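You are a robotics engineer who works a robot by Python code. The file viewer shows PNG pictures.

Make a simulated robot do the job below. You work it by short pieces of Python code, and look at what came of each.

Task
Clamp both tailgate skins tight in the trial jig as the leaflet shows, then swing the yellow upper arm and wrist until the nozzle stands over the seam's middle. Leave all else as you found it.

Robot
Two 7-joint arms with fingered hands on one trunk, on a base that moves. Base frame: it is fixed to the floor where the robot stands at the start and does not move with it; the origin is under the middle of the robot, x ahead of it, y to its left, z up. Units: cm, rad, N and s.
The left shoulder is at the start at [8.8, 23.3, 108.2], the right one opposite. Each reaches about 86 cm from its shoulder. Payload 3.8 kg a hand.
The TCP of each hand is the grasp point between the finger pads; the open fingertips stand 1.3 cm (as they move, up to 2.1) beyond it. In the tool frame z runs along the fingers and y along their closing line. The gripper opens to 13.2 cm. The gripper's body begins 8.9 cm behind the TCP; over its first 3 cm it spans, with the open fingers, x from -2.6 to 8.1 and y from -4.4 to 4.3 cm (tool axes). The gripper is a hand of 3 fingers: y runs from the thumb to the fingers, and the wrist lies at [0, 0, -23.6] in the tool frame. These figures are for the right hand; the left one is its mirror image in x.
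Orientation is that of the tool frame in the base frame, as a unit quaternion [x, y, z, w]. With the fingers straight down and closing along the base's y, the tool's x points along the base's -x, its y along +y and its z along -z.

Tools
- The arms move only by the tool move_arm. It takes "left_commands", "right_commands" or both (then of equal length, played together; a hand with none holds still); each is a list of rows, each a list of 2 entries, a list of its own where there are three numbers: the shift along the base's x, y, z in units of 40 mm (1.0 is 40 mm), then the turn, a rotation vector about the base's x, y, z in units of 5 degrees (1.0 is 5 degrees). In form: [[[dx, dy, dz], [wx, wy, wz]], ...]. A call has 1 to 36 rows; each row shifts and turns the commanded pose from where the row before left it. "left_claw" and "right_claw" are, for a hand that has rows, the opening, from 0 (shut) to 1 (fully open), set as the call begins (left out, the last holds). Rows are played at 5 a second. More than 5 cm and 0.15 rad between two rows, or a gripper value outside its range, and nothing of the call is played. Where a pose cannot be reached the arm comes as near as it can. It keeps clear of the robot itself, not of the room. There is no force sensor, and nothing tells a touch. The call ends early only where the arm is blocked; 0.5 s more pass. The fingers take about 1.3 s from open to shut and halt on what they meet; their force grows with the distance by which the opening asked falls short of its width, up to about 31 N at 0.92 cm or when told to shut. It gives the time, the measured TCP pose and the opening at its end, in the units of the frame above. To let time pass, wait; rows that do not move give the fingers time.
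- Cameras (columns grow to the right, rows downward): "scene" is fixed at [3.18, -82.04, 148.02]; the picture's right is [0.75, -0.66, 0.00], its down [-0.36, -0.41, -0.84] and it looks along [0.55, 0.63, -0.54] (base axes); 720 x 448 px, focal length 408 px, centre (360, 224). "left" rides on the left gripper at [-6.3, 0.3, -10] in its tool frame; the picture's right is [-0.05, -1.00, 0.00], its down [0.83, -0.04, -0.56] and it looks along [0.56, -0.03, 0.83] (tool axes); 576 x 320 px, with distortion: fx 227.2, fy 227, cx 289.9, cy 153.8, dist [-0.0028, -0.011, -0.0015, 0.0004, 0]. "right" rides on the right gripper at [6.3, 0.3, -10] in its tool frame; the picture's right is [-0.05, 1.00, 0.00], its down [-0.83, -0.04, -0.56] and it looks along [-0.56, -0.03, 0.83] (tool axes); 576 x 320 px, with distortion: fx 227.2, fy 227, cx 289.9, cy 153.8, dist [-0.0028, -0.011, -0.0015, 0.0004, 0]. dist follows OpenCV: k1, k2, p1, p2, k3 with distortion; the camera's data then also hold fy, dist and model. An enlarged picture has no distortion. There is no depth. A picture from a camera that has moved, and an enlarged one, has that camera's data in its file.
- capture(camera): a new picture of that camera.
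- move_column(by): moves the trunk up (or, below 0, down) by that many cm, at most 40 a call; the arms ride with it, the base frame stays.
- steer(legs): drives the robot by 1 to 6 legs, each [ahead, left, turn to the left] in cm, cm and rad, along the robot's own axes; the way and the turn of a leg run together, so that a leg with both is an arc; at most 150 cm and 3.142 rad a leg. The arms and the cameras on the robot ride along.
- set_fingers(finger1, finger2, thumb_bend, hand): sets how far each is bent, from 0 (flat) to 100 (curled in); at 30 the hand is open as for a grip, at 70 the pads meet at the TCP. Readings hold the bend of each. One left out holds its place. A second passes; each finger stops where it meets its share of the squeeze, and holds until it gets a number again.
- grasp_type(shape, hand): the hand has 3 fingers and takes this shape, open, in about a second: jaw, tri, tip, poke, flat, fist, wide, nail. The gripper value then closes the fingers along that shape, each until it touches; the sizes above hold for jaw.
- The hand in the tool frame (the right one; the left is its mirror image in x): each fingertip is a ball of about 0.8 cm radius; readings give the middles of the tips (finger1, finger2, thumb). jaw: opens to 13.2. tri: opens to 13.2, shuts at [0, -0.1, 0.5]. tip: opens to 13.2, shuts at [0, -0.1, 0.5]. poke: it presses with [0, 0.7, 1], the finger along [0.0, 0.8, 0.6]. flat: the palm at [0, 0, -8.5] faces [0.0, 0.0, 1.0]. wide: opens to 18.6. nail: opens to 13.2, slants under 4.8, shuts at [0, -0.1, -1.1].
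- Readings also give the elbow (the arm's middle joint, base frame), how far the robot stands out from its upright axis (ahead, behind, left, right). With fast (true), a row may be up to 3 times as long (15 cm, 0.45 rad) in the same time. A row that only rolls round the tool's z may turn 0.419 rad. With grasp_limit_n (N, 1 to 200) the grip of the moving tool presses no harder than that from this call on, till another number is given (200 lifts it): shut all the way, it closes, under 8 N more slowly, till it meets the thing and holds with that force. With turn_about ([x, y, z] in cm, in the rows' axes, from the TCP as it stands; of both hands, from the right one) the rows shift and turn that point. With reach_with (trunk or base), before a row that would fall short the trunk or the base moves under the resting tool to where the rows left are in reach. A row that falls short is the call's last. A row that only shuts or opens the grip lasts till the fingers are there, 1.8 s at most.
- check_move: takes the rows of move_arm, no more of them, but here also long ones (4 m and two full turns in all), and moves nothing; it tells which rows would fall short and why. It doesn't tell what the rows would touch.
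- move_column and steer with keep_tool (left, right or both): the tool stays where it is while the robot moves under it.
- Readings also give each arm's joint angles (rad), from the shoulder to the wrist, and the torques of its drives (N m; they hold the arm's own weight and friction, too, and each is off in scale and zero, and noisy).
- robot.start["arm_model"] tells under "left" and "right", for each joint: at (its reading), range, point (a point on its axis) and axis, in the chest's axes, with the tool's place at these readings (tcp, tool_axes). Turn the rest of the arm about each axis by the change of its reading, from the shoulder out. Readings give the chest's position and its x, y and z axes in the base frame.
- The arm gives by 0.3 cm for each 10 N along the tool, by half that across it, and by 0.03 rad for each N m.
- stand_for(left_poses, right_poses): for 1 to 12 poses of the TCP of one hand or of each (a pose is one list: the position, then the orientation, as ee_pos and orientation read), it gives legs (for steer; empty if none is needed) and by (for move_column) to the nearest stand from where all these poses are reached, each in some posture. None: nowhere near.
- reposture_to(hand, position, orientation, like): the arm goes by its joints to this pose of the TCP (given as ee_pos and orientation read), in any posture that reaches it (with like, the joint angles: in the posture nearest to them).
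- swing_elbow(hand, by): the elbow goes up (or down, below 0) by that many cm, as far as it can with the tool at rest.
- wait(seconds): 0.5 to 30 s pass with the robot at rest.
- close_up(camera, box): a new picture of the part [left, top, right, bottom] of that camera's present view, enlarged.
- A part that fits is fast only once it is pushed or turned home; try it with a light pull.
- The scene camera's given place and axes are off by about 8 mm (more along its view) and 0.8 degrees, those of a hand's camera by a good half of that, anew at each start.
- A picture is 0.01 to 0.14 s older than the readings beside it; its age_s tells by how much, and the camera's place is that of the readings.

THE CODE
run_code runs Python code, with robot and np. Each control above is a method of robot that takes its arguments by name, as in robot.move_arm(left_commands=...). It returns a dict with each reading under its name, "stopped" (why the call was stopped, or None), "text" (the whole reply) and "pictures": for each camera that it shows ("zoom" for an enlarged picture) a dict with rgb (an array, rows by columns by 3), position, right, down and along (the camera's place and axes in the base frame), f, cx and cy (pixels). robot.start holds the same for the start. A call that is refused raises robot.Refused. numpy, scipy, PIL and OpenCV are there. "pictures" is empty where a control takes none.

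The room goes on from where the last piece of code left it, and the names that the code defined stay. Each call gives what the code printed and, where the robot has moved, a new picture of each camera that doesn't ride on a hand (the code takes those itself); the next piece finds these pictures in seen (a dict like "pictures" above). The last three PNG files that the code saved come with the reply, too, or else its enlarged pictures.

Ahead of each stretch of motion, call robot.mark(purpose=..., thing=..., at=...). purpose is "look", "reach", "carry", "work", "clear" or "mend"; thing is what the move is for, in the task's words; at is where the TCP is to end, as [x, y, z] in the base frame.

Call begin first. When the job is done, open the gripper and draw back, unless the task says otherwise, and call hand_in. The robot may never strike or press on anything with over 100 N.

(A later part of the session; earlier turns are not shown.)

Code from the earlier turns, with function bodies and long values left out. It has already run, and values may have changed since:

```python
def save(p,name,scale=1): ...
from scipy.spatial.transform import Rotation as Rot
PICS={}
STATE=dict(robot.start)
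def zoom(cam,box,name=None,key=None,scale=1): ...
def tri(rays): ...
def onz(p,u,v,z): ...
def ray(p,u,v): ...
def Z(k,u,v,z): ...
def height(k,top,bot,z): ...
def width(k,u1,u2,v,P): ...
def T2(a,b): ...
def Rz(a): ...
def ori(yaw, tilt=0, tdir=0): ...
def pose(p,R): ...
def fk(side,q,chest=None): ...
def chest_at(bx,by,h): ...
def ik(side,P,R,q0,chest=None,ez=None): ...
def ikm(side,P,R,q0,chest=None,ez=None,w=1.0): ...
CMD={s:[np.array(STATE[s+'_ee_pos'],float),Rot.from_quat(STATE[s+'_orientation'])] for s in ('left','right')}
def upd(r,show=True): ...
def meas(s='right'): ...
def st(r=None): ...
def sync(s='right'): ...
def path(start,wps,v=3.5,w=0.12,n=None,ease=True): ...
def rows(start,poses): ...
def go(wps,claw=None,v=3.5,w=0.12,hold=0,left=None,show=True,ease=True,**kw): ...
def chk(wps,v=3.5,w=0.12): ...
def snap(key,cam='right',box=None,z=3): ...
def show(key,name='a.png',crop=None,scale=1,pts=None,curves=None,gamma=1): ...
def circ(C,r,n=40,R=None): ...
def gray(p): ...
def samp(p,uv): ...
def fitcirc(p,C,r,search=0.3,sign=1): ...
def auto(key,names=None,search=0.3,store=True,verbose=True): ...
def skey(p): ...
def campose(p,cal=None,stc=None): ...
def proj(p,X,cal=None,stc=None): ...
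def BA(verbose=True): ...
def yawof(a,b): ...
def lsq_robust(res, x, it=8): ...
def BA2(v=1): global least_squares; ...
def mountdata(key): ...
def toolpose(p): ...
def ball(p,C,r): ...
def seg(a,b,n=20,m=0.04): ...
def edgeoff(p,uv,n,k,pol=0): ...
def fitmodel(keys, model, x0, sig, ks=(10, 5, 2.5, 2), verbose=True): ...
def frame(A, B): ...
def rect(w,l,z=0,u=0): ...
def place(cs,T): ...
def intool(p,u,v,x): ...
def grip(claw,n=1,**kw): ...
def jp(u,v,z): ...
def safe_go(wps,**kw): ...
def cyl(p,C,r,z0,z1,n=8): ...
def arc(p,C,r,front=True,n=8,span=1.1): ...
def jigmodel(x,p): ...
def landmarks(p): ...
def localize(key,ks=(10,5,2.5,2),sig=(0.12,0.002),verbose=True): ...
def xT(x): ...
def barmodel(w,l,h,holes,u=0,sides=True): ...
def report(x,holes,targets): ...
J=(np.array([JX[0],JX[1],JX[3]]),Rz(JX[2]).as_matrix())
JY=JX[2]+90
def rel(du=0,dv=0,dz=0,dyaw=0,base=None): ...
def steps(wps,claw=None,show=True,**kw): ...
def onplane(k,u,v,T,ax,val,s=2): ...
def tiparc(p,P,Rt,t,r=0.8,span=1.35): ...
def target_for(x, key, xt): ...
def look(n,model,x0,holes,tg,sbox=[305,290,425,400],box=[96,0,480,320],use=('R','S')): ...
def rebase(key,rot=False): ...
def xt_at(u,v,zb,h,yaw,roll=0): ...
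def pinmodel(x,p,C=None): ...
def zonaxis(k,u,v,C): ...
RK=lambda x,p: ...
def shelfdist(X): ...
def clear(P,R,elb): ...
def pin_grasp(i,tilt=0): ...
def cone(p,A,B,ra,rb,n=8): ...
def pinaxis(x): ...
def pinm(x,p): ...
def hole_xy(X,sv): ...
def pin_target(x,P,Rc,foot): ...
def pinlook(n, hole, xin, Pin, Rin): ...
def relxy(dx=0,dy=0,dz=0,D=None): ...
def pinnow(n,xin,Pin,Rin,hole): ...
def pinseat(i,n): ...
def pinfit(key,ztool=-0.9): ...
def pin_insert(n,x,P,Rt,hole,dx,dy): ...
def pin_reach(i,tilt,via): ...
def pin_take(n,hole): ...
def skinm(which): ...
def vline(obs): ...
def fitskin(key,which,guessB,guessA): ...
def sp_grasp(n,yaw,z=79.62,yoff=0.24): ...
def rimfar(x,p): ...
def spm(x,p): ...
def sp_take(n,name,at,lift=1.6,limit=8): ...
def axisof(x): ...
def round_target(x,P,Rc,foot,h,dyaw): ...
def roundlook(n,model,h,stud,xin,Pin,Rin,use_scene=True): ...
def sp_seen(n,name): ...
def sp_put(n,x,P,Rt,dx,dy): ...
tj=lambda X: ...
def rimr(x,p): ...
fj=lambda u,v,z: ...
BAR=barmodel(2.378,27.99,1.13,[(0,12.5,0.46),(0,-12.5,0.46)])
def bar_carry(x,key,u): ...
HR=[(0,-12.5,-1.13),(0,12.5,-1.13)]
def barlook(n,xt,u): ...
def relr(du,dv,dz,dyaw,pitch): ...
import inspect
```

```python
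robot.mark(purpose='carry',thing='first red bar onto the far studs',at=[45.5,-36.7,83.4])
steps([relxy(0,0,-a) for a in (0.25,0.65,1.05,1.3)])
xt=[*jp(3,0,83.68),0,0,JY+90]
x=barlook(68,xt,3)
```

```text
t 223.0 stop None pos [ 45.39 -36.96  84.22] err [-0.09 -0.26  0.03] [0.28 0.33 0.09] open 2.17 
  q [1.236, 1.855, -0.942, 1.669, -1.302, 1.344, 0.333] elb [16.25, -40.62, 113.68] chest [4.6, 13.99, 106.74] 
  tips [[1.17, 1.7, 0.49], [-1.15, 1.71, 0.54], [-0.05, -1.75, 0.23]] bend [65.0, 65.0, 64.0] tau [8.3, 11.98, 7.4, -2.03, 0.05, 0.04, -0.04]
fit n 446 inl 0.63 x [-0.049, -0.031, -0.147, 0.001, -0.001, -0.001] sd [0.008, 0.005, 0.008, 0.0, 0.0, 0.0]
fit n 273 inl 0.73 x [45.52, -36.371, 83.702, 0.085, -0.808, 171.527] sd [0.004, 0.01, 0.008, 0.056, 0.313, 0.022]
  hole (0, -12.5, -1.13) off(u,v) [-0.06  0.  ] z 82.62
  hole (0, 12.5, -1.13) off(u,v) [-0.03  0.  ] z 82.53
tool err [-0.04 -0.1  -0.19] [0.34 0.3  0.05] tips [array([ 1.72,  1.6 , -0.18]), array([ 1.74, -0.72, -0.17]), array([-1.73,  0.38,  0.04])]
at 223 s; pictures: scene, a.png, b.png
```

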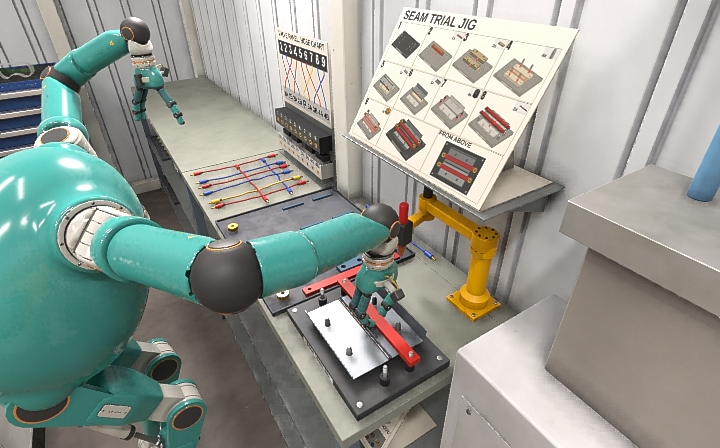

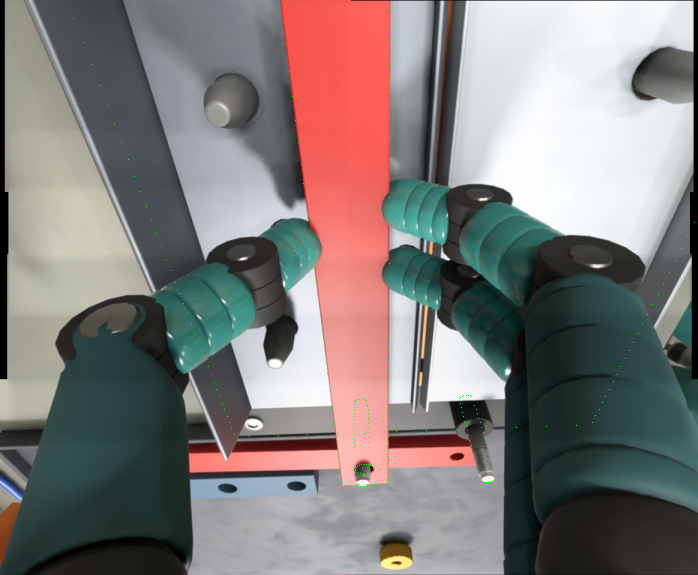

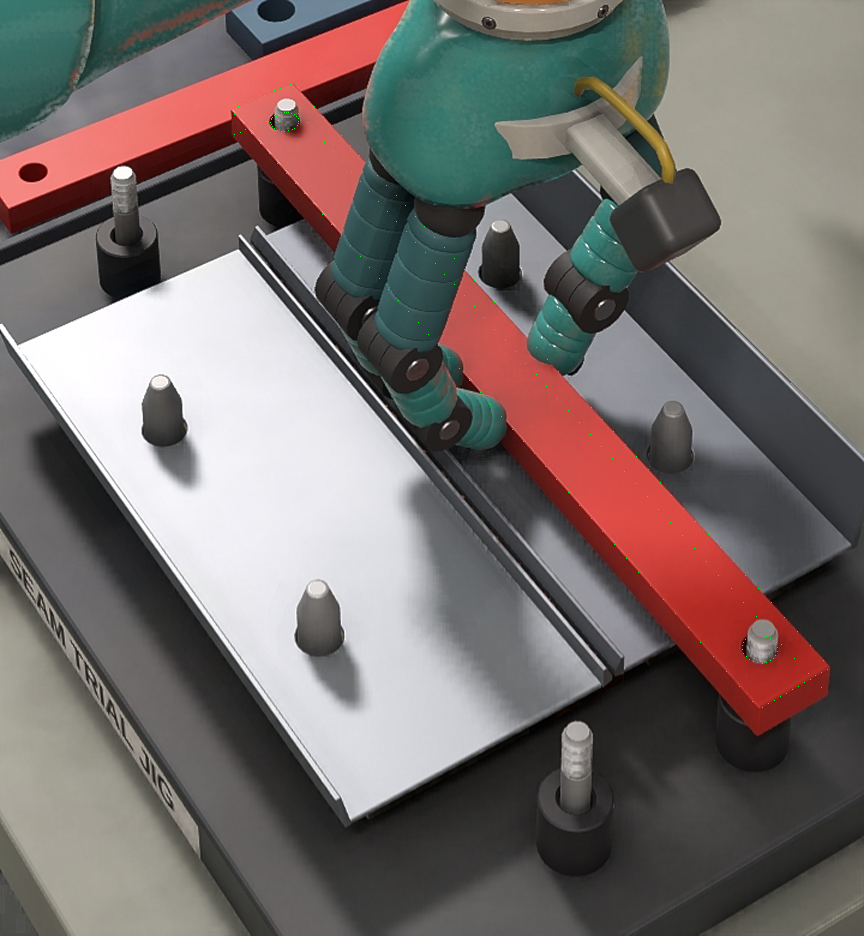

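```python
steps([relxy(0,0,-a) for a in (0.3,0.55,0.68)])
robot.mark(purpose='clear',thing='first red bar',at=[45.5,-36.7,88])
grip(3.0/13.2,n=2)
p=snap('R69',box=[96,0,480,320]); localize('R69'); snap('S69','scene',[305,265,425,395],z=6)
x=fitmodel(['R69','S69'],BAR,[*jp(3,0,82.92),0,0,JY+90],[.3,.3,.4,2,2,1],ks=(8,4,2,2)); report(x,HR,[(3,12.5),(3,-12.5)])
show('R69','a.png',scale=0.6,curves=BAR(x,p)); show('S69','b.png',scale=1.2)
```

```text
t 223.9 stop None pos [ 45.43 -36.99  83.41] err [-0.05 -0.29 -0.1 ] [0.28 0.33 0.09] open 2.17 
  q [1.225, 1.848, -0.948, 1.669, -1.307, 1.328, 0.333] elb [16.51, -40.48, 113.3] chest [4.6, 13.99, 106.74] 
  tips [[1.17, 1.7, 0.49], [-1.15, 1.71, 0.54], [-0.05, -1.75, 0.23]] bend [65.0, 65.0, 64.0] tau [8.21, 12.0, 7.35, -1.97, 0.03, -0.06, -0.04]
t 225.4 stop None pos [ 45.45 -36.82  83.43] err [-0.03 -0.12 -0.08] [ 0.28  0.33 -0.07] open 2.75 
  q [1.225, 1.848, -0.946, 1.669, -1.307, 1.328, 0.333] elb [16.45, -40.58, 113.5] chest [4.59, 14.03, 106.74] 
  tips [[1.19, 2.04, 0.37], [-1.17, 2.06, 0.37], [0.0, -2.06, 0.38]] bend [63.0, 63.0, 62.0] tau [5.91, 9.87, 4.54, -0.98, 0.25, 0.69, 0.0]
fit n 433 inl 0.69 x [0.143, 0.027, -0.048, 0.002, 0.001, -0.003] sd [0.006, 0.006, 0.007, 0.0, 0.0, 0.0]
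fit n 279 inl 0.77 x [45.514, -36.45, 83.03, -0.11, 0.087, 171.561] sd [0.004, 0.009, 0.008, 0.053, 0.299, 0.022]
  hole (0, -12.5, -1.13) off(u,v) [-0.08 -0.09] z 81.87
  hole (0, 12.5, -1.13) off(u,v) [-0.03 -0.09] z 81.93
at 225 s; pictures: scene, a.png, b.png
```

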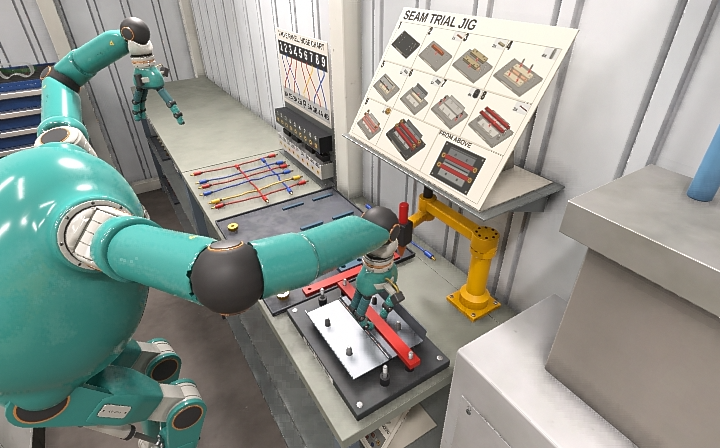

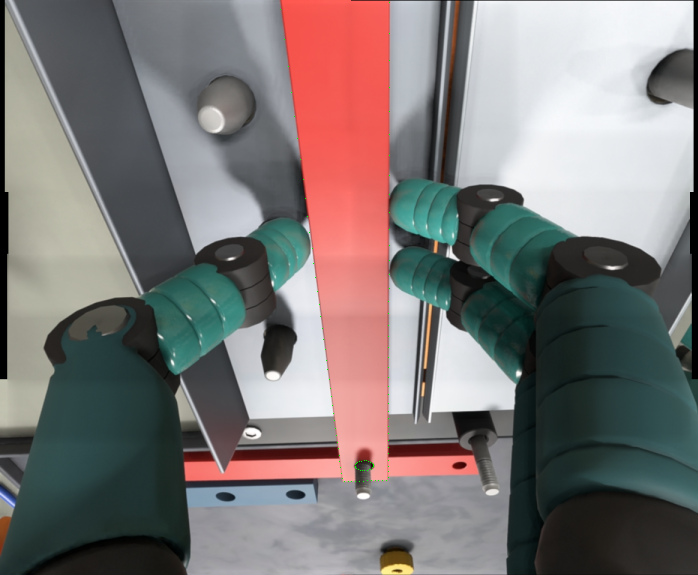

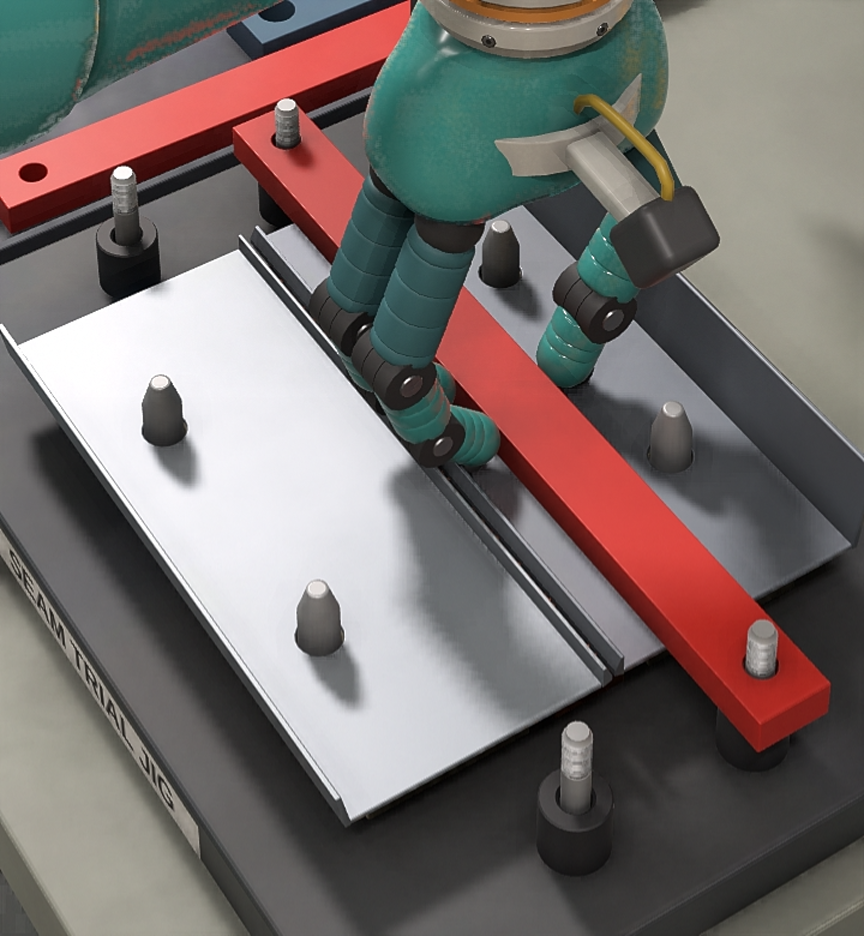

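```python
zoom('scene',[120,60,200,130],'a.png')
pl=snap('L69','left',z=2); show('L69','b.png')
print(STATE['left_fingertips'],STATE['left_opening'])
print([k for k in PICS if k.startswith('R')][-25:])
for k in ['R58','R59','R60','R61','R62','R63','R64']:
    if k in PICS: print(k,toolpose(PICS[k])[0],PICS[k]['rgb'].shape)
show('R69','c.png',crop=(300,280,900,600),scale=2)
```

```text
[[-1.17, 7.42, 0.47], [1.21, 7.36, 0.5], [0.0, -7.56, 0.42]] 13.21
['R45', 'R46', 'R47', 'R48', 'R49', 'R50', 'R51', 'R52', 'R53', 'R54', 'R55', 'R56', 'R57', 'R58', 'R59', 'R60', 'R61', 'R62', 'R63', 'R64', 'R65', 'R66', 'R67', 'R68', 'R69']
R58 [ 41.61 -23.16  85.35] (320, 576, 3)
R59 [53.01 24.45 80.08] (714, 1147, 3)
R60 [53.05 24.53 81.73] (450, 600, 3)
R61 [ 43.64 -48.67  86.35] (959, 1163, 3)
R62 [ 43.59 -48.63  85.48] (320, 576, 3)
R63 [ 51.87 -10.9   81.99] (938, 1696, 3)
R64 [ 51.8  -10.91  80.6 ] (959, 1163, 3)
at 225 s; pictures: a.png, b.png, c.png
```

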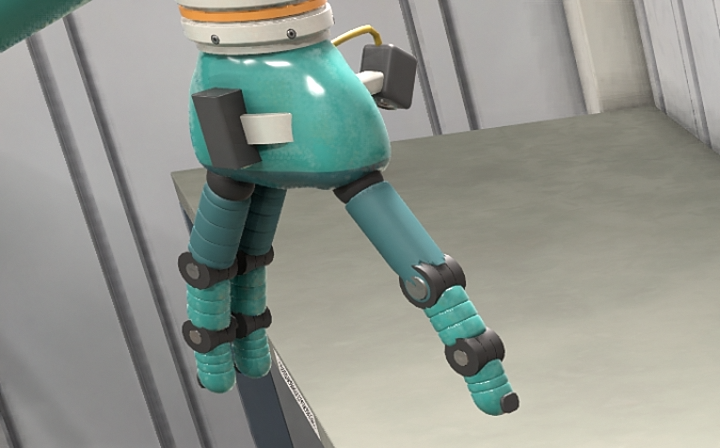

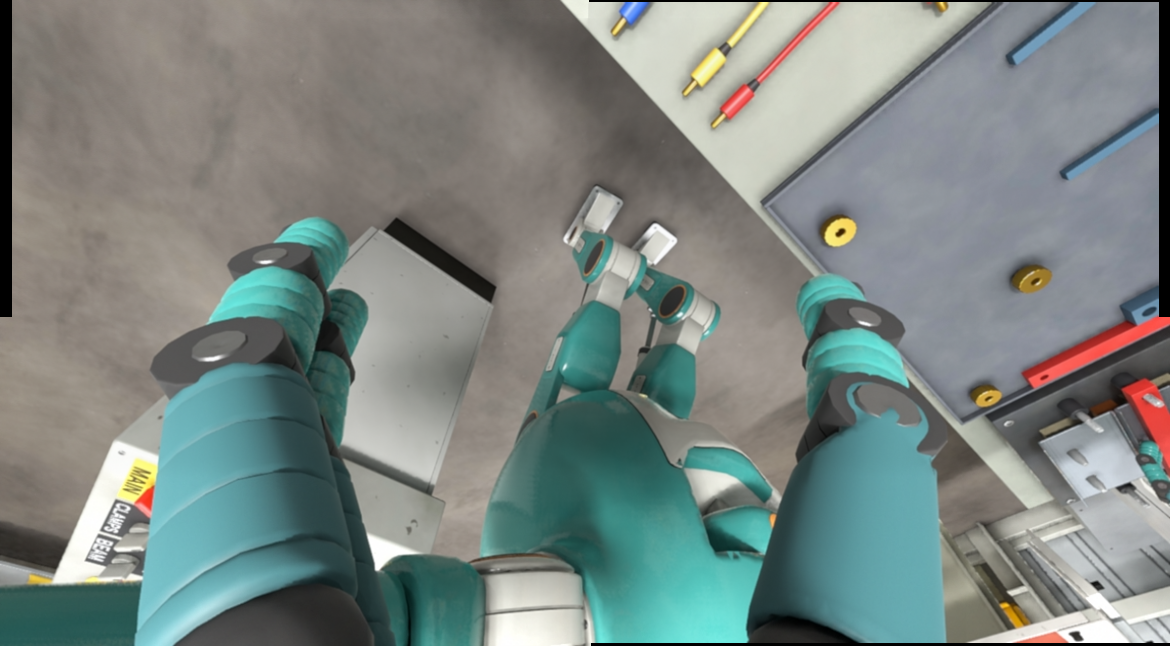

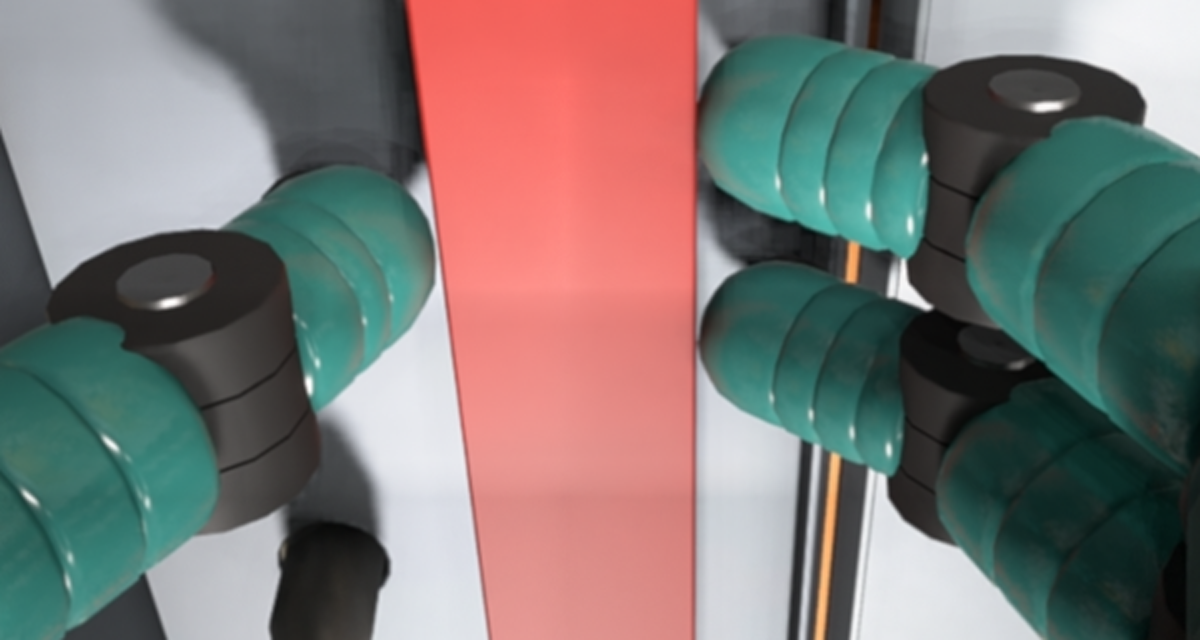

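```python
def intool(key,uv,xpl,side):
    p=PICS[key]; P=np.array(p['state'][side+'_ee_pos']); Rt=Rot.from_quat(p['state'][side+'_orientation']).as_matrix()
    o=np.array(p['position']); R=np.array([p['right'],p['down'],p['along']]).T; d=R@np.array([(uv[0]-p['cx'])/p['f'],(uv[1]-p['cy'])/p['f'],1])
    o=Rt.T@(o-P); d=Rt.T@d; return o+d*(xpl-o[0])/d[0]
for n,uv,xp in [('thDIP',(866,316),-0.95),('thPIP',(888,403),-1.05),('fDIP',(270,256),-2.15),('fPIP',(219,346),-2.25)]: print('L',n,intool('L69',uv,xp,'left'))
for n,uv,xp in [('thDIP',(381,419),0.95),('thPIP',(172,537),1.05),('fDIP',(817,325),2.15),('fPIP',(1012,430),2.25)]: print('R',n,intool('R69',uv,xp,'right'))
print(STATE['right_fingertips'])
show('R63','a.png',scale=0.8)
```

```text
L thDIP [-0.95 -6.63 -1.84]
L thPIP [-1.05 -5.37 -4.78]
L fDIP [-2.15  6.53 -2.44]
L fPIP [-2.25  5.4  -5.37]
R thDIP [ 0.95 -3.23 -0.64]
R thPIP [ 1.05 -5.1  -3.63]
R fDIP [ 2.15  3.8  -0.37]
R fPIP [ 2.25  4.99 -3.75]
[[1.19, 2.04, 0.37], [-1.17, 2.06, 0.37], [0.0, -2.06, 0.38]]
at 225 s; pictures: a.png
```

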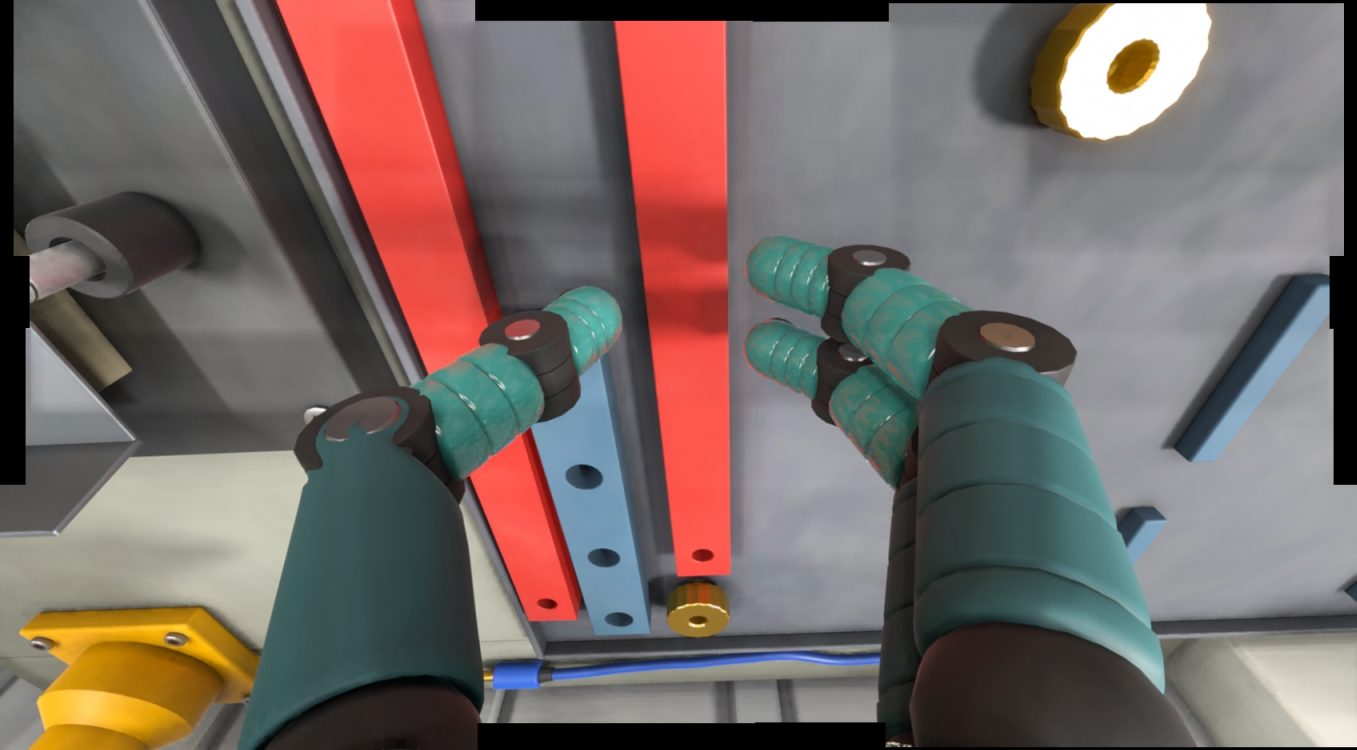

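```python
TH=np.array([0,-7.52,0.42])
def thumb_pose(u,v,z,yaw=0,tilt=8):
    R=ori(yaw,tilt,yaw+90); return jp(u,v,z)-R.apply(TH),R
P1=thumb_pose(-3.25,19.17,82.0)
print(P1[0],P1[1].apply([0,7.4,0.5])+P1[0])
wps=[(CMD['right'][0]+[0,0.5,5],CMD['right'][1]),(np.array([44.3,-20,89.5]),ori(30,5,120)),(P1[0]+[0,-1,2.5],P1[1]),P1]
chk(wps+[thumb_pose(-3.25,19.17,80),thumb_pose(-11.2,18.5,80),thumb_pose(-11.2,21.4,80)])
q=np.array(STATE['right_joint angles'] if 'right_joint angles' in STATE else [1.225,1.848,-0.946,1.669,-1.307,1.328,0.333])
print([k for k in STATE])
```

```text
[42.25 -9.1  83.46] [42.25 -1.7  84.  ]
every row is in reach
right fingertips at the last pose, as now bent (base frame): [[33.5, -3.9, 81.2], [35.9, -3.9, 81.2], [34.7, -7.9, 80.6]]
['stopped', 'text', 't', 'left_ee_pos', 'left_orientation', 'left_opening', 'left_shape', 'left_bend', 'left_fingertips', 'left_joint angles', 'left_joint torques', 'left_elbow', 'right_ee_pos', 'right_orientation', 'right_opening', 'right_shape', 'right_bend', 'right_fingertips', 'right_joint angles', 'right_joint torques', 'right_elbow', 'trunk travel left (down, up)', 'robot x, y, heading', 'stands out', 'chest position', 'chest axes', 'pictures', 'arm_model', 'right hand out of reach, approached as far as the arm can', "left joints allow a turn about the tool's z of", "right joints allow a turn about the tool's z of"]
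at 225 s; pictures: scene
```

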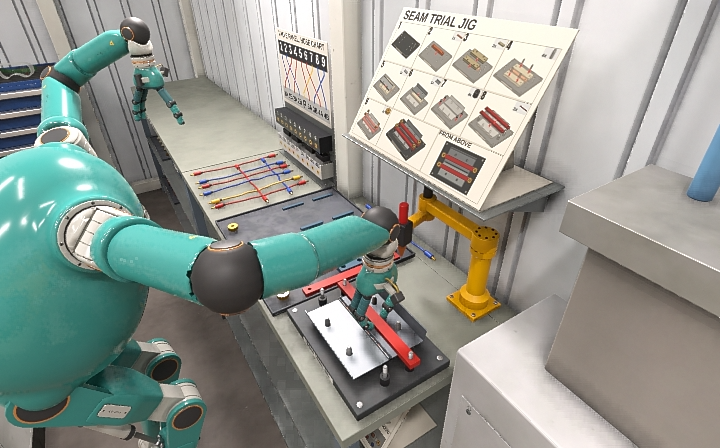

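```python
steps([relxy(0,0,a) for a in (0.7,2.0)],show=False)
robot.mark(purpose='reach',thing='second red bar',at=[float(a) for a in P1[0]])
wps=[(CMD['right'][0]+[0,0.8,3.2],ori(78)),(np.array([44.3,-20,89.8]),ori(30,5,120)),(P1[0]+[0,-0.8,2.8],P1[1]),P1]
safe_go(wps,claw=1,v=3.5,w=0.135)
p=snap('R70',z=3); localize('R70')
H2=jp(-3.25,19.17,79.52); f=fitcirc(p,H2,0.46,0.4,1); print(f)
P,Rt=toolpose(p); tb=P+Rt@np.array(STATE['right_fingertips'][2]); print('thumb',tj(tb))
show('R70','a.png',scale=0.7,pts={'h':H2,'tb':tb},curves=[circ(H2,0.46)]); zoom('scene',[260,240,400,327],'b.png')
```

```text
t 229.5 stop None pos [42.11 -9.37 83.38] err [-0.14 -0.27 -0.08] [ 0.02 -0.21 -0.24] open 13.06 
  q [1.478, 1.499, -0.955, 2.21, -1.482, 1.396, 2.653] elb [25.57, -37.17, 108.4] chest [4.57, 14.02, 106.76] 
  tips [[1.2, 7.46, 0.44], [-1.24, 7.42, 0.47], [0.02, -7.51, 0.49]] bend [30.0, 30.0, 31.0] tau [8.79, 6.59, 5.51, -0.01, 0.1, -0.19, -0.05]
fit n 558 inl 0.77 x [-0.106, -0.057, 0.042, 0.001, -0.0, -0.002] sd [0.006, 0.01, 0.009, 0.0, 0.0, 0.0]
{'uv': array([531.39, 364.92]), 'd': array([-0.21, -1.11]), 'r': np.float64(0.4744994721841061), 'con': 37.40293884277344, 'inl': 0.875}
thumb [-3.33 19.03 81.85]
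at 230 s; pictures: scene, a.png, b.png
```

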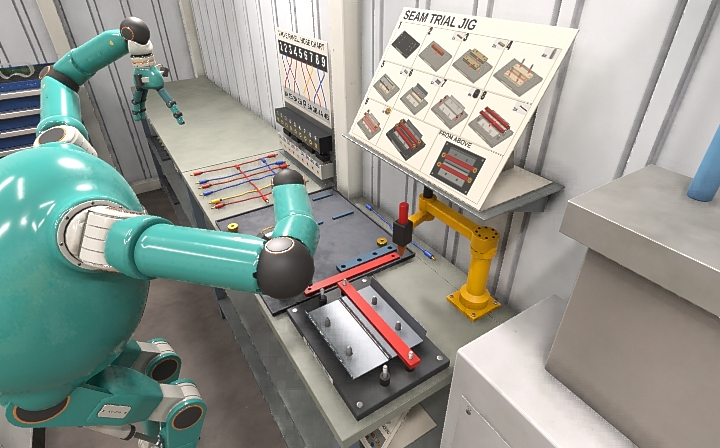

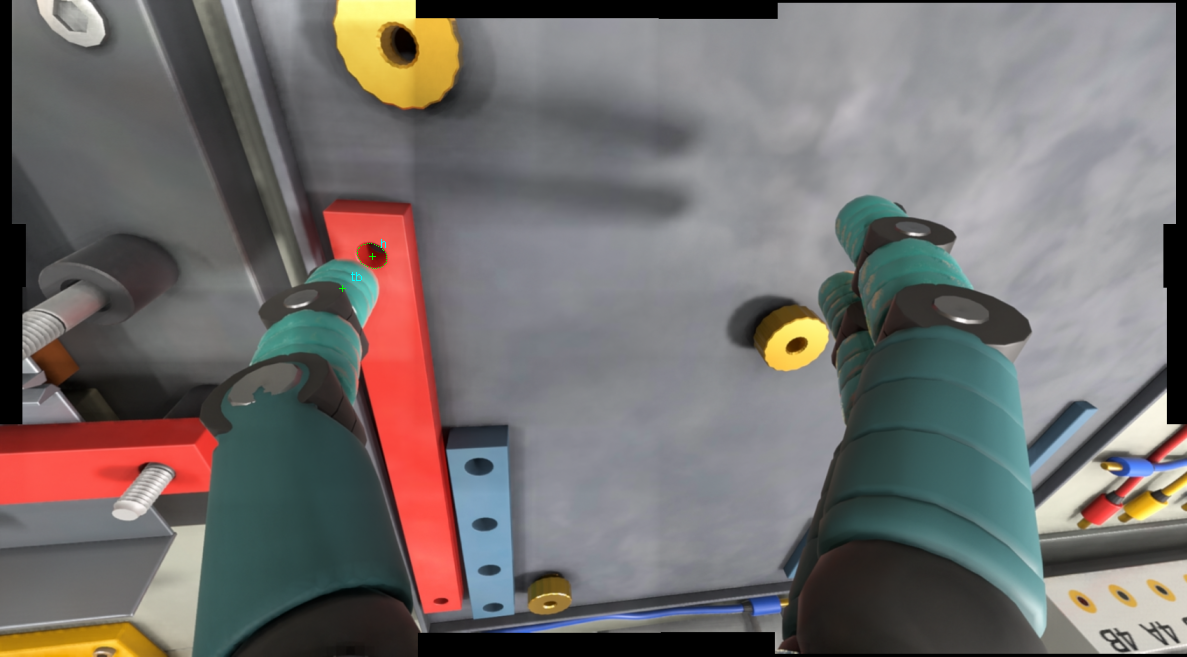

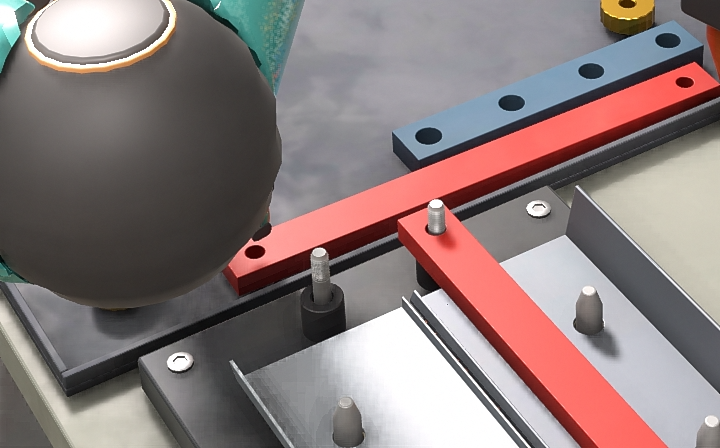

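```python
p=PICS['R70']
def JZ(key,uv,z,s=1,off=(0,0)):
    o,d=ray(PICS[key],uv[0]/s+off[0],uv[1]/s+off[1]); return tj(o+d*(z-o[2])/d[2])
cs=[seg(jp(-14,17.2,79.1),jp(24,17.2,79.1),200),seg(jp(-13.9,17.2,79.1),jp(-13.9,30,79.1),100),seg(jp(6.6,20.6,79.73),jp(24.4,20.6,79.73),100),seg(jp(6.6,20.6,79.73),jp(6.6,23.4,79.73),30),circ(jp(-9.5,21.06,79.92),1.52),
    seg(jp(-4.75,18.0,79.52),jp(23.25,17.53,79.52),150),seg(jp(-4.75,20.38,79.52),jp(23.25,19.9,79.52),150)]
show('R70','a.png',crop=(300,0,900,500),scale=2,curves=cs)
show('R70','b.png',crop=(480,560,880,920),scale=2.5,curves=cs)
snap('S70','scene',[255,245,415,345],z=6); show('S70','c.png',scale=1.2,curves=cs)
```

```text
at 230 s; pictures: a.png, b.png, c.png
```

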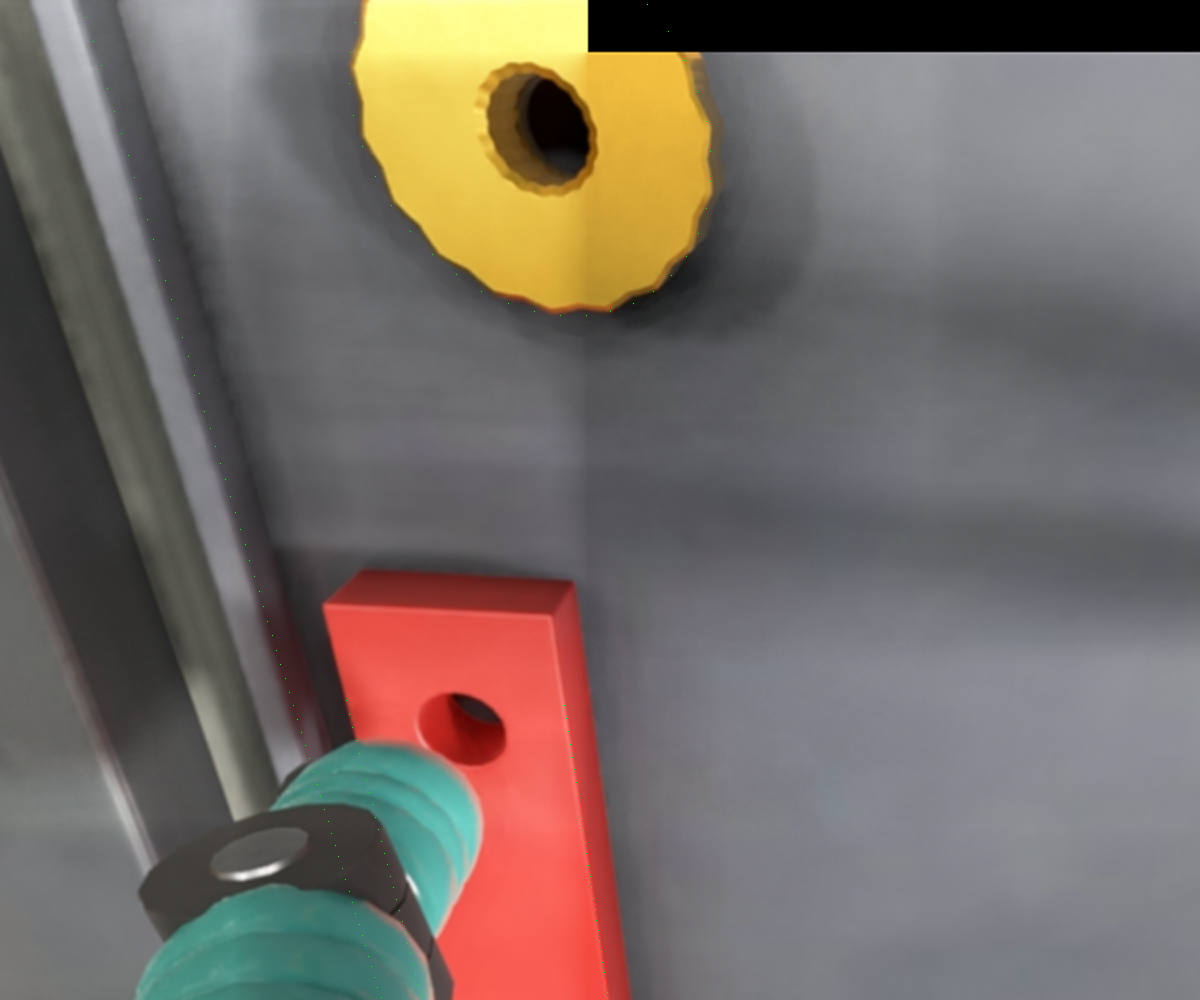

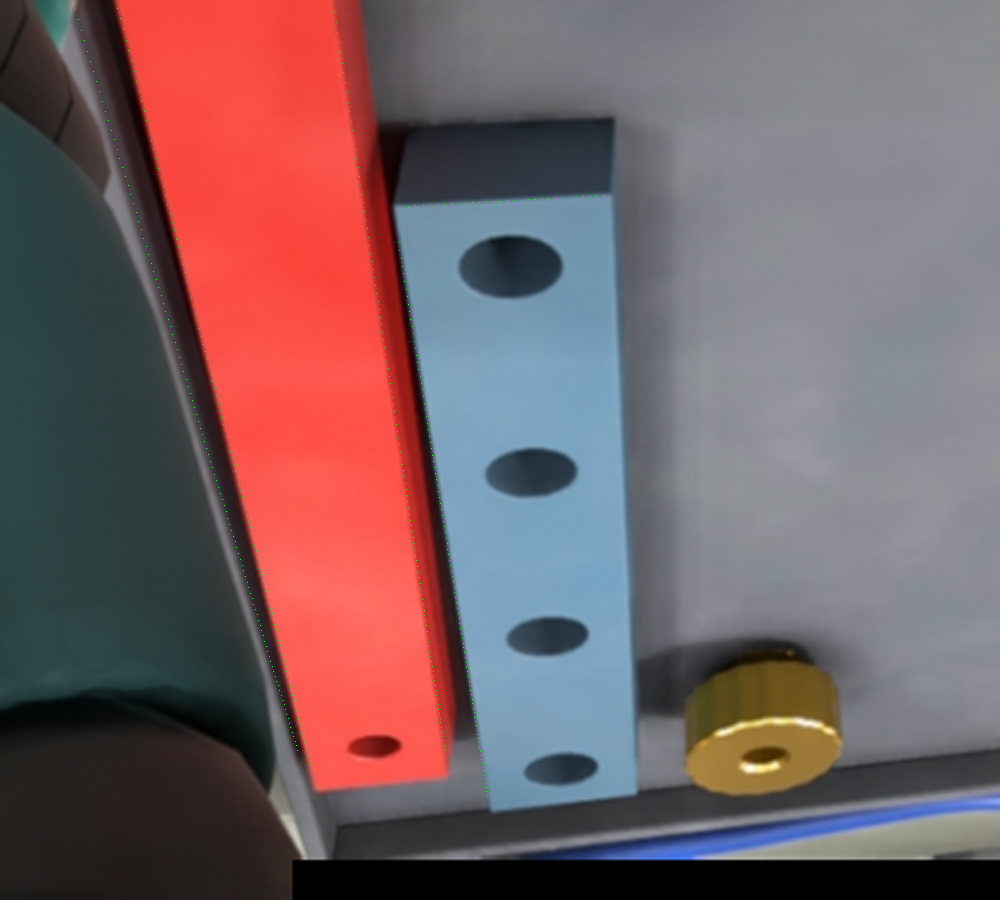

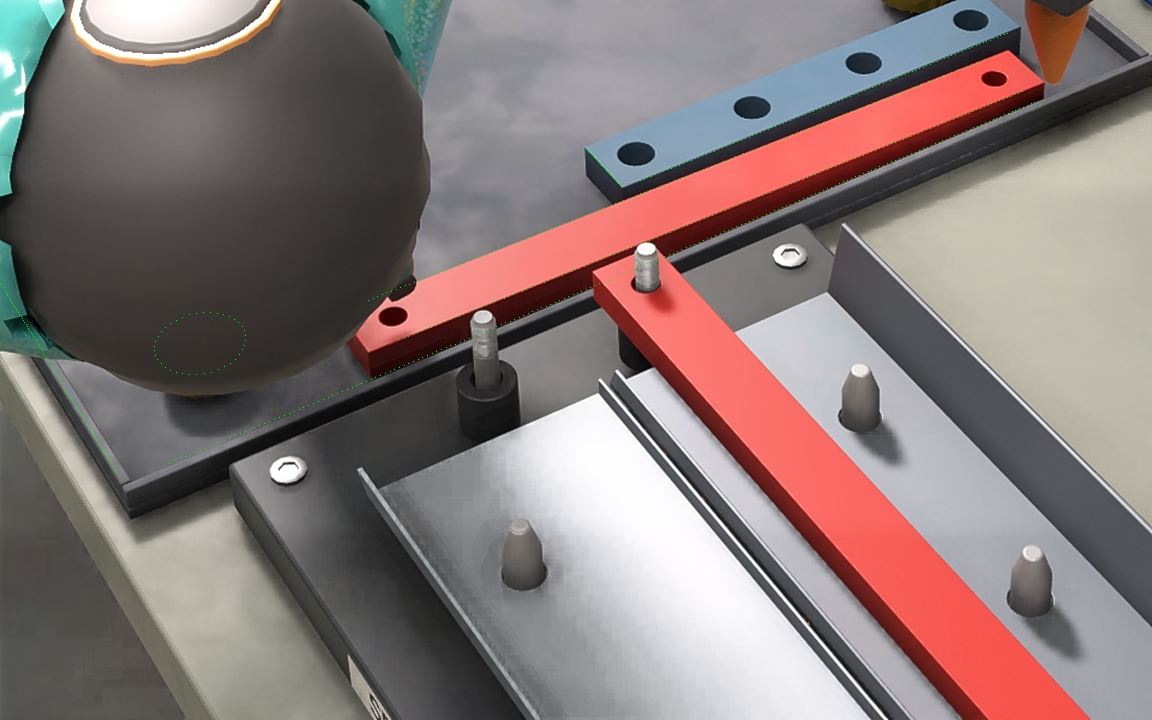

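```python
Pe=thumb_pose(-11.6,18.45,79.97)
robot.mark(purpose='work',thing='second red bar (draw it out of the gap)',at=[float(a) for a in Pe[0]])
ws=[thumb_pose(-3.2,19.26,z) for z in (81.3,80.5,80.1,79.95,79.95)]+[thumb_pose(u,v,79.95) for u,v in [(-3.6,19.1),(-4.4,18.8),(-5.5,18.52),(-6.7,18.45),(-7.9,18.45),(-9.1,18.45),(-10.2,18.45),(-11.1,18.45),(-11.55,18.45)]]
steps(ws)
p=snap('R71',z=2); localize('R71'); P,Rt=toolpose(p); tb=P+Rt@np.array(STATE['right_fingertips'][2]); print('thumb',tj(tb))
show('R71','a.png',pts={'tb':tb},curves=cs[:4]); zoom('scene',[250,240,410,340],'b.png')
```

```text
t 232.7 stop None pos [33.77 -8.75 81.34] err [-0.16 -0.17 -0.07] [ 0.02 -0.11 -0.12] open 13.21 
  q [1.358, 1.618, -0.941, 2.506, -1.564, 1.288, 2.829] elb [22.2, -39.44, 109.29] chest [4.56, 14.03, 106.76] 
  tips [[1.2, 7.46, 0.44], [-1.24, 7.42, 0.47], [0.02, -7.51, 0.49]] bend [30.0, 30.0, 30.0] tau [6.48, 6.79, 4.66, 0.07, 0.15, -0.2, -0.05]
fit n 246 inl 0.74 x [0.025, -0.062, 0.067, 0.002, 0.003, 0.003] sd [0.013, 0.02, 0.018, 0.001, 0.001, 0.001]
thumb [-11.6   18.35  79.79]
at 233 s; pictures: scene, a.png, b.png
```

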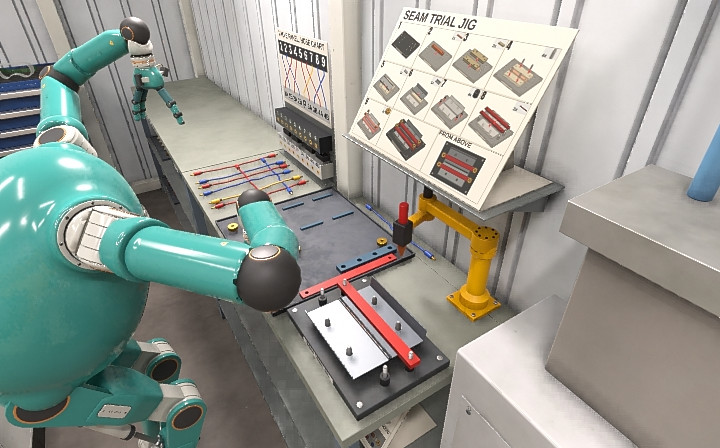

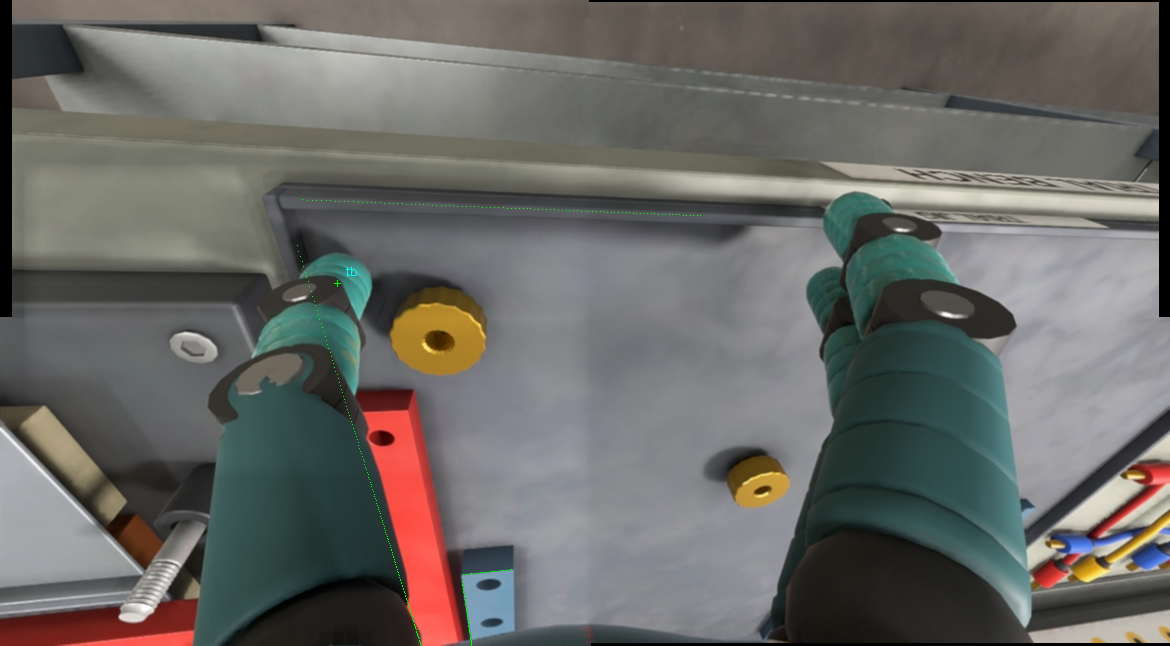

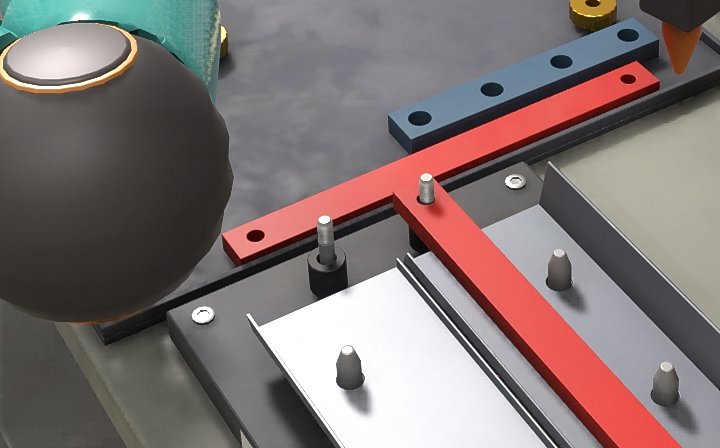

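```python
snap('S71','scene',[290,245,410,320],z=6)
x2=fitmodel(['R71','S71'],BAR,[*jp(8,18.75,79.52),0,0,JY-0.3],[.6,.6,.02,.1,.1,1.5],ks=(14,8,4,2,2))
T=xT(x2); print(tj(T[0]),x2[5]-JY,[tj(T[0]+T[1]@np.array([0,s,0])) for s in(-12.5,12.5)])
show('S71','a.png',scale=1.3,curves=BAR(x2,PICS['S71']))
```

```text
fit n 260 inl 0.63 x [53.417, -18.686, 79.375, -0.039, -0.238, 81.802] sd [0.01, 0.008, 0.009, 0.095, 0.04, 0.046]
[ 8.12 18.66 79.38] 0.3440879315725738 [array([20.62, 18.73, 79.43]), array([-4.38, 18.58, 79.32])]
at 233 s; pictures: a.png
```

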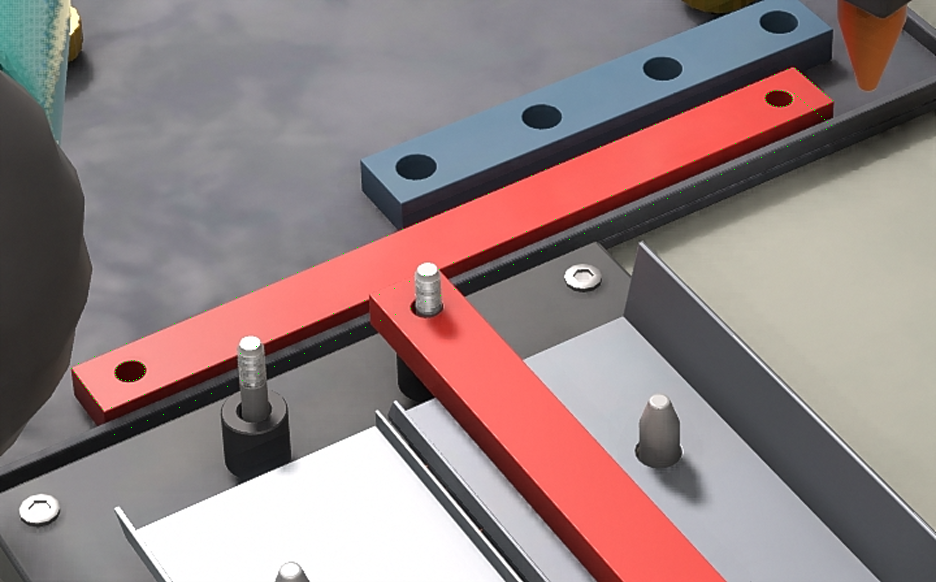

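```python
robot.mark(purpose='mend',thing='second red bar (thumb back on its hole)',at=[float(a) for a in thumb_pose(-4.4,18.6,79.5)[0]])
tau0=np.array(STATE['right_joint torques'])
ws=[thumb_pose(u,v,z) for u,v,z in [(-11.2,18.45,80.5),(-9.8,18.45,81.1),(-7.8,18.5,81.3),(-5.8,18.55,81.2),(-4.6,18.6,80.9),(-4.35,18.62,80.4),(-4.35,18.62,79.9),(-4.35,18.62,79.55),(-4.35,18.62,79.5)]]
steps(ws)
p=snap('R72',box=[96,80,288,187],z=3); P,Rt=toolpose(p); tb=P+Rt@np.array(STATE['right_fingertips'][2]); print('thumb',tj(tb))
show('R72','a.png',scale=1.5,pts={'tb':tb}); zoom('scene',[280,275,340,312],'b.png')
```

```text
t 234.9 stop None pos [41.   -9.54 81.58] err [-0.08 -0.06  0.62] [-1.93 -0.44 -0.26] open 13.21 
  q [1.459, 1.499, -0.988, 2.253, -1.543, 1.386, 2.693] elb [25.5, -37.42, 107.71] chest [4.53, 14.18, 106.74] 
  tips [[1.2, 7.46, 0.44], [-1.24, 7.42, 0.47], [0.0, -7.62, 0.38]] bend [30.0, 30.0, 30.0] tau [4.49, 5.39, 1.13, -0.98, -0.41, 0.01, -0.08]
thumb [-4.45 18.48 80.49]
at 235 s; pictures: scene, a.png, b.png
```

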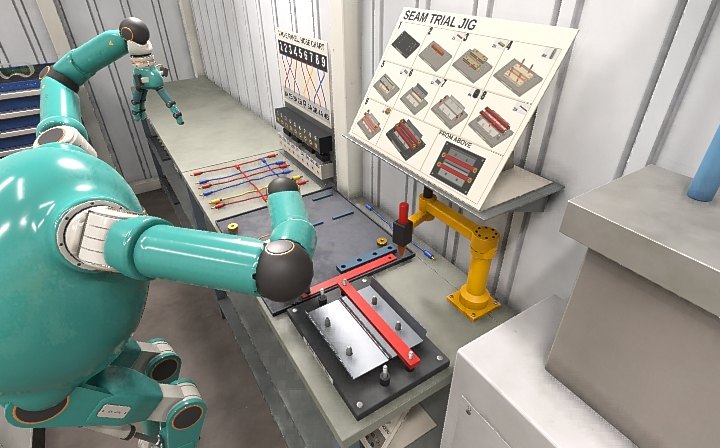

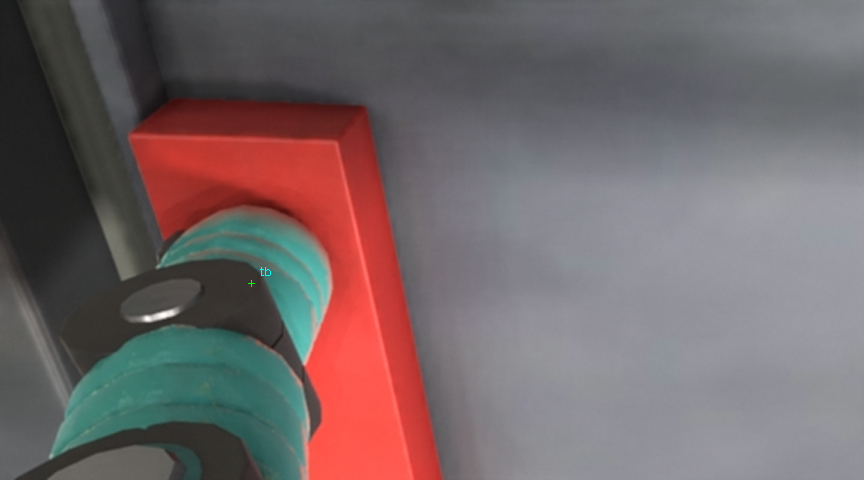

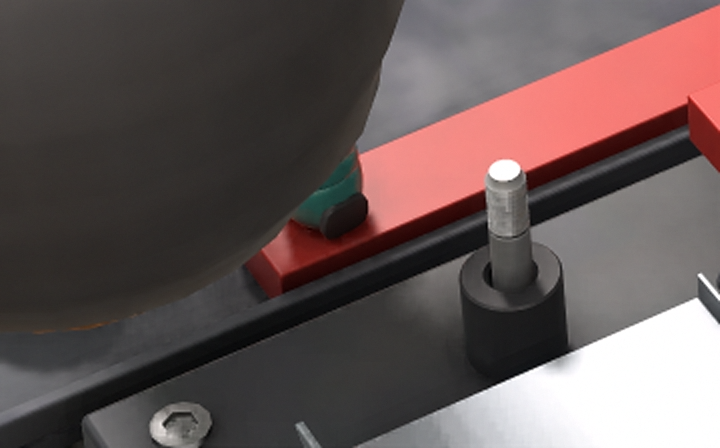

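```python
q=zoom('scene',[280,275,340,312],None,'S72')
for n,uv in [('nailL',(330,238)),('nailR',(366,217)),('cornerR',(281,278)),('cornerL',(246,240)),('edge',(480,196))]: print(n,JZ('S72',uv,79.48))
for n,uv in [('cornerR',(132,133)),('cornerL',(340,142)),('nail',(160,243))]: print(n,JZ('R72',uv,79.48,1.5))
zoom('scene',[296,283,326,302],'b.png')
```

```text
nailL [-4.6  17.64 79.48]
nailR [-3.71 17.8  79.48]
cornerR [-5.93 17.12 79.48]
cornerL [-6.05 18.5  79.48]
edge [-1.48 17.1  79.48]
cornerR [-5.93 17.08 79.48]
cornerL [-5.93 19.46 79.48]
nail [-4.4  16.98 79.48]
at 235 s; pictures: b.png
```

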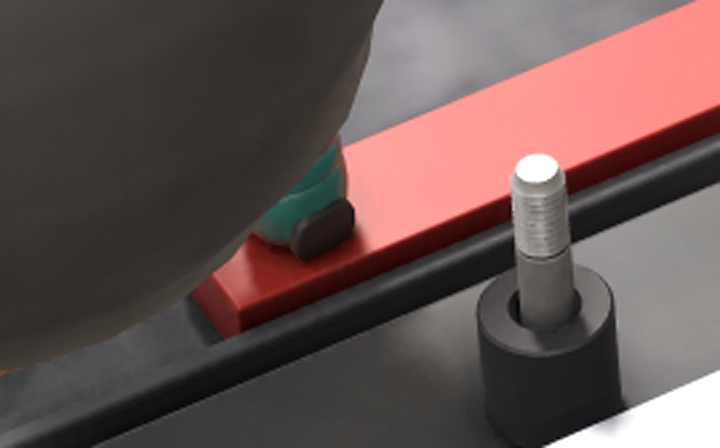

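```python
robot.mark(purpose='work',thing='second red bar (draw it out of the gap)',at=[float(a) for a in thumb_pose(-11.5,18.8,79.5)[0]])
steps([thumb_pose(u,v,79.5) for u,v in [(-4.6,18.75),(-5.2,18.85),(-6.0,18.85),(-6.8,18.85),(-7.2,18.85)]])
p=snap('R73',box=[96,80,288,187],z=3); P,Rt=toolpose(p); tb=P+Rt@np.array(STATE['right_fingertips'][2]); print('thumb',tj(tb))
show('R73','a.png',scale=1.5,pts={'tb':tb}); zoom('scene',[260,245,410,338],'b.png')
```

```text
t 236.4 stop None pos [38.61 -9.15 81.55] err [ 0.32 -0.32  0.59] [-2.15 -0.98  0.85] open 13.21 
  q [1.438, 1.529, -0.976, 2.353, -1.564, 1.372, 2.745] elb [24.65, -38.43, 107.92] chest [4.63, 14.12, 106.79] 
  tips [[1.2, 7.46, 0.44], [-1.24, 7.42, 0.47], [-0.03, -7.7, 0.27]] bend [30.0, 30.0, 29.0] tau [3.05, 3.83, 0.32, 1.6, 1.82, -0.52, 0.58]
thumb [-6.7  18.39 80.47]
at 237 s; pictures: scene, a.png, b.png
```

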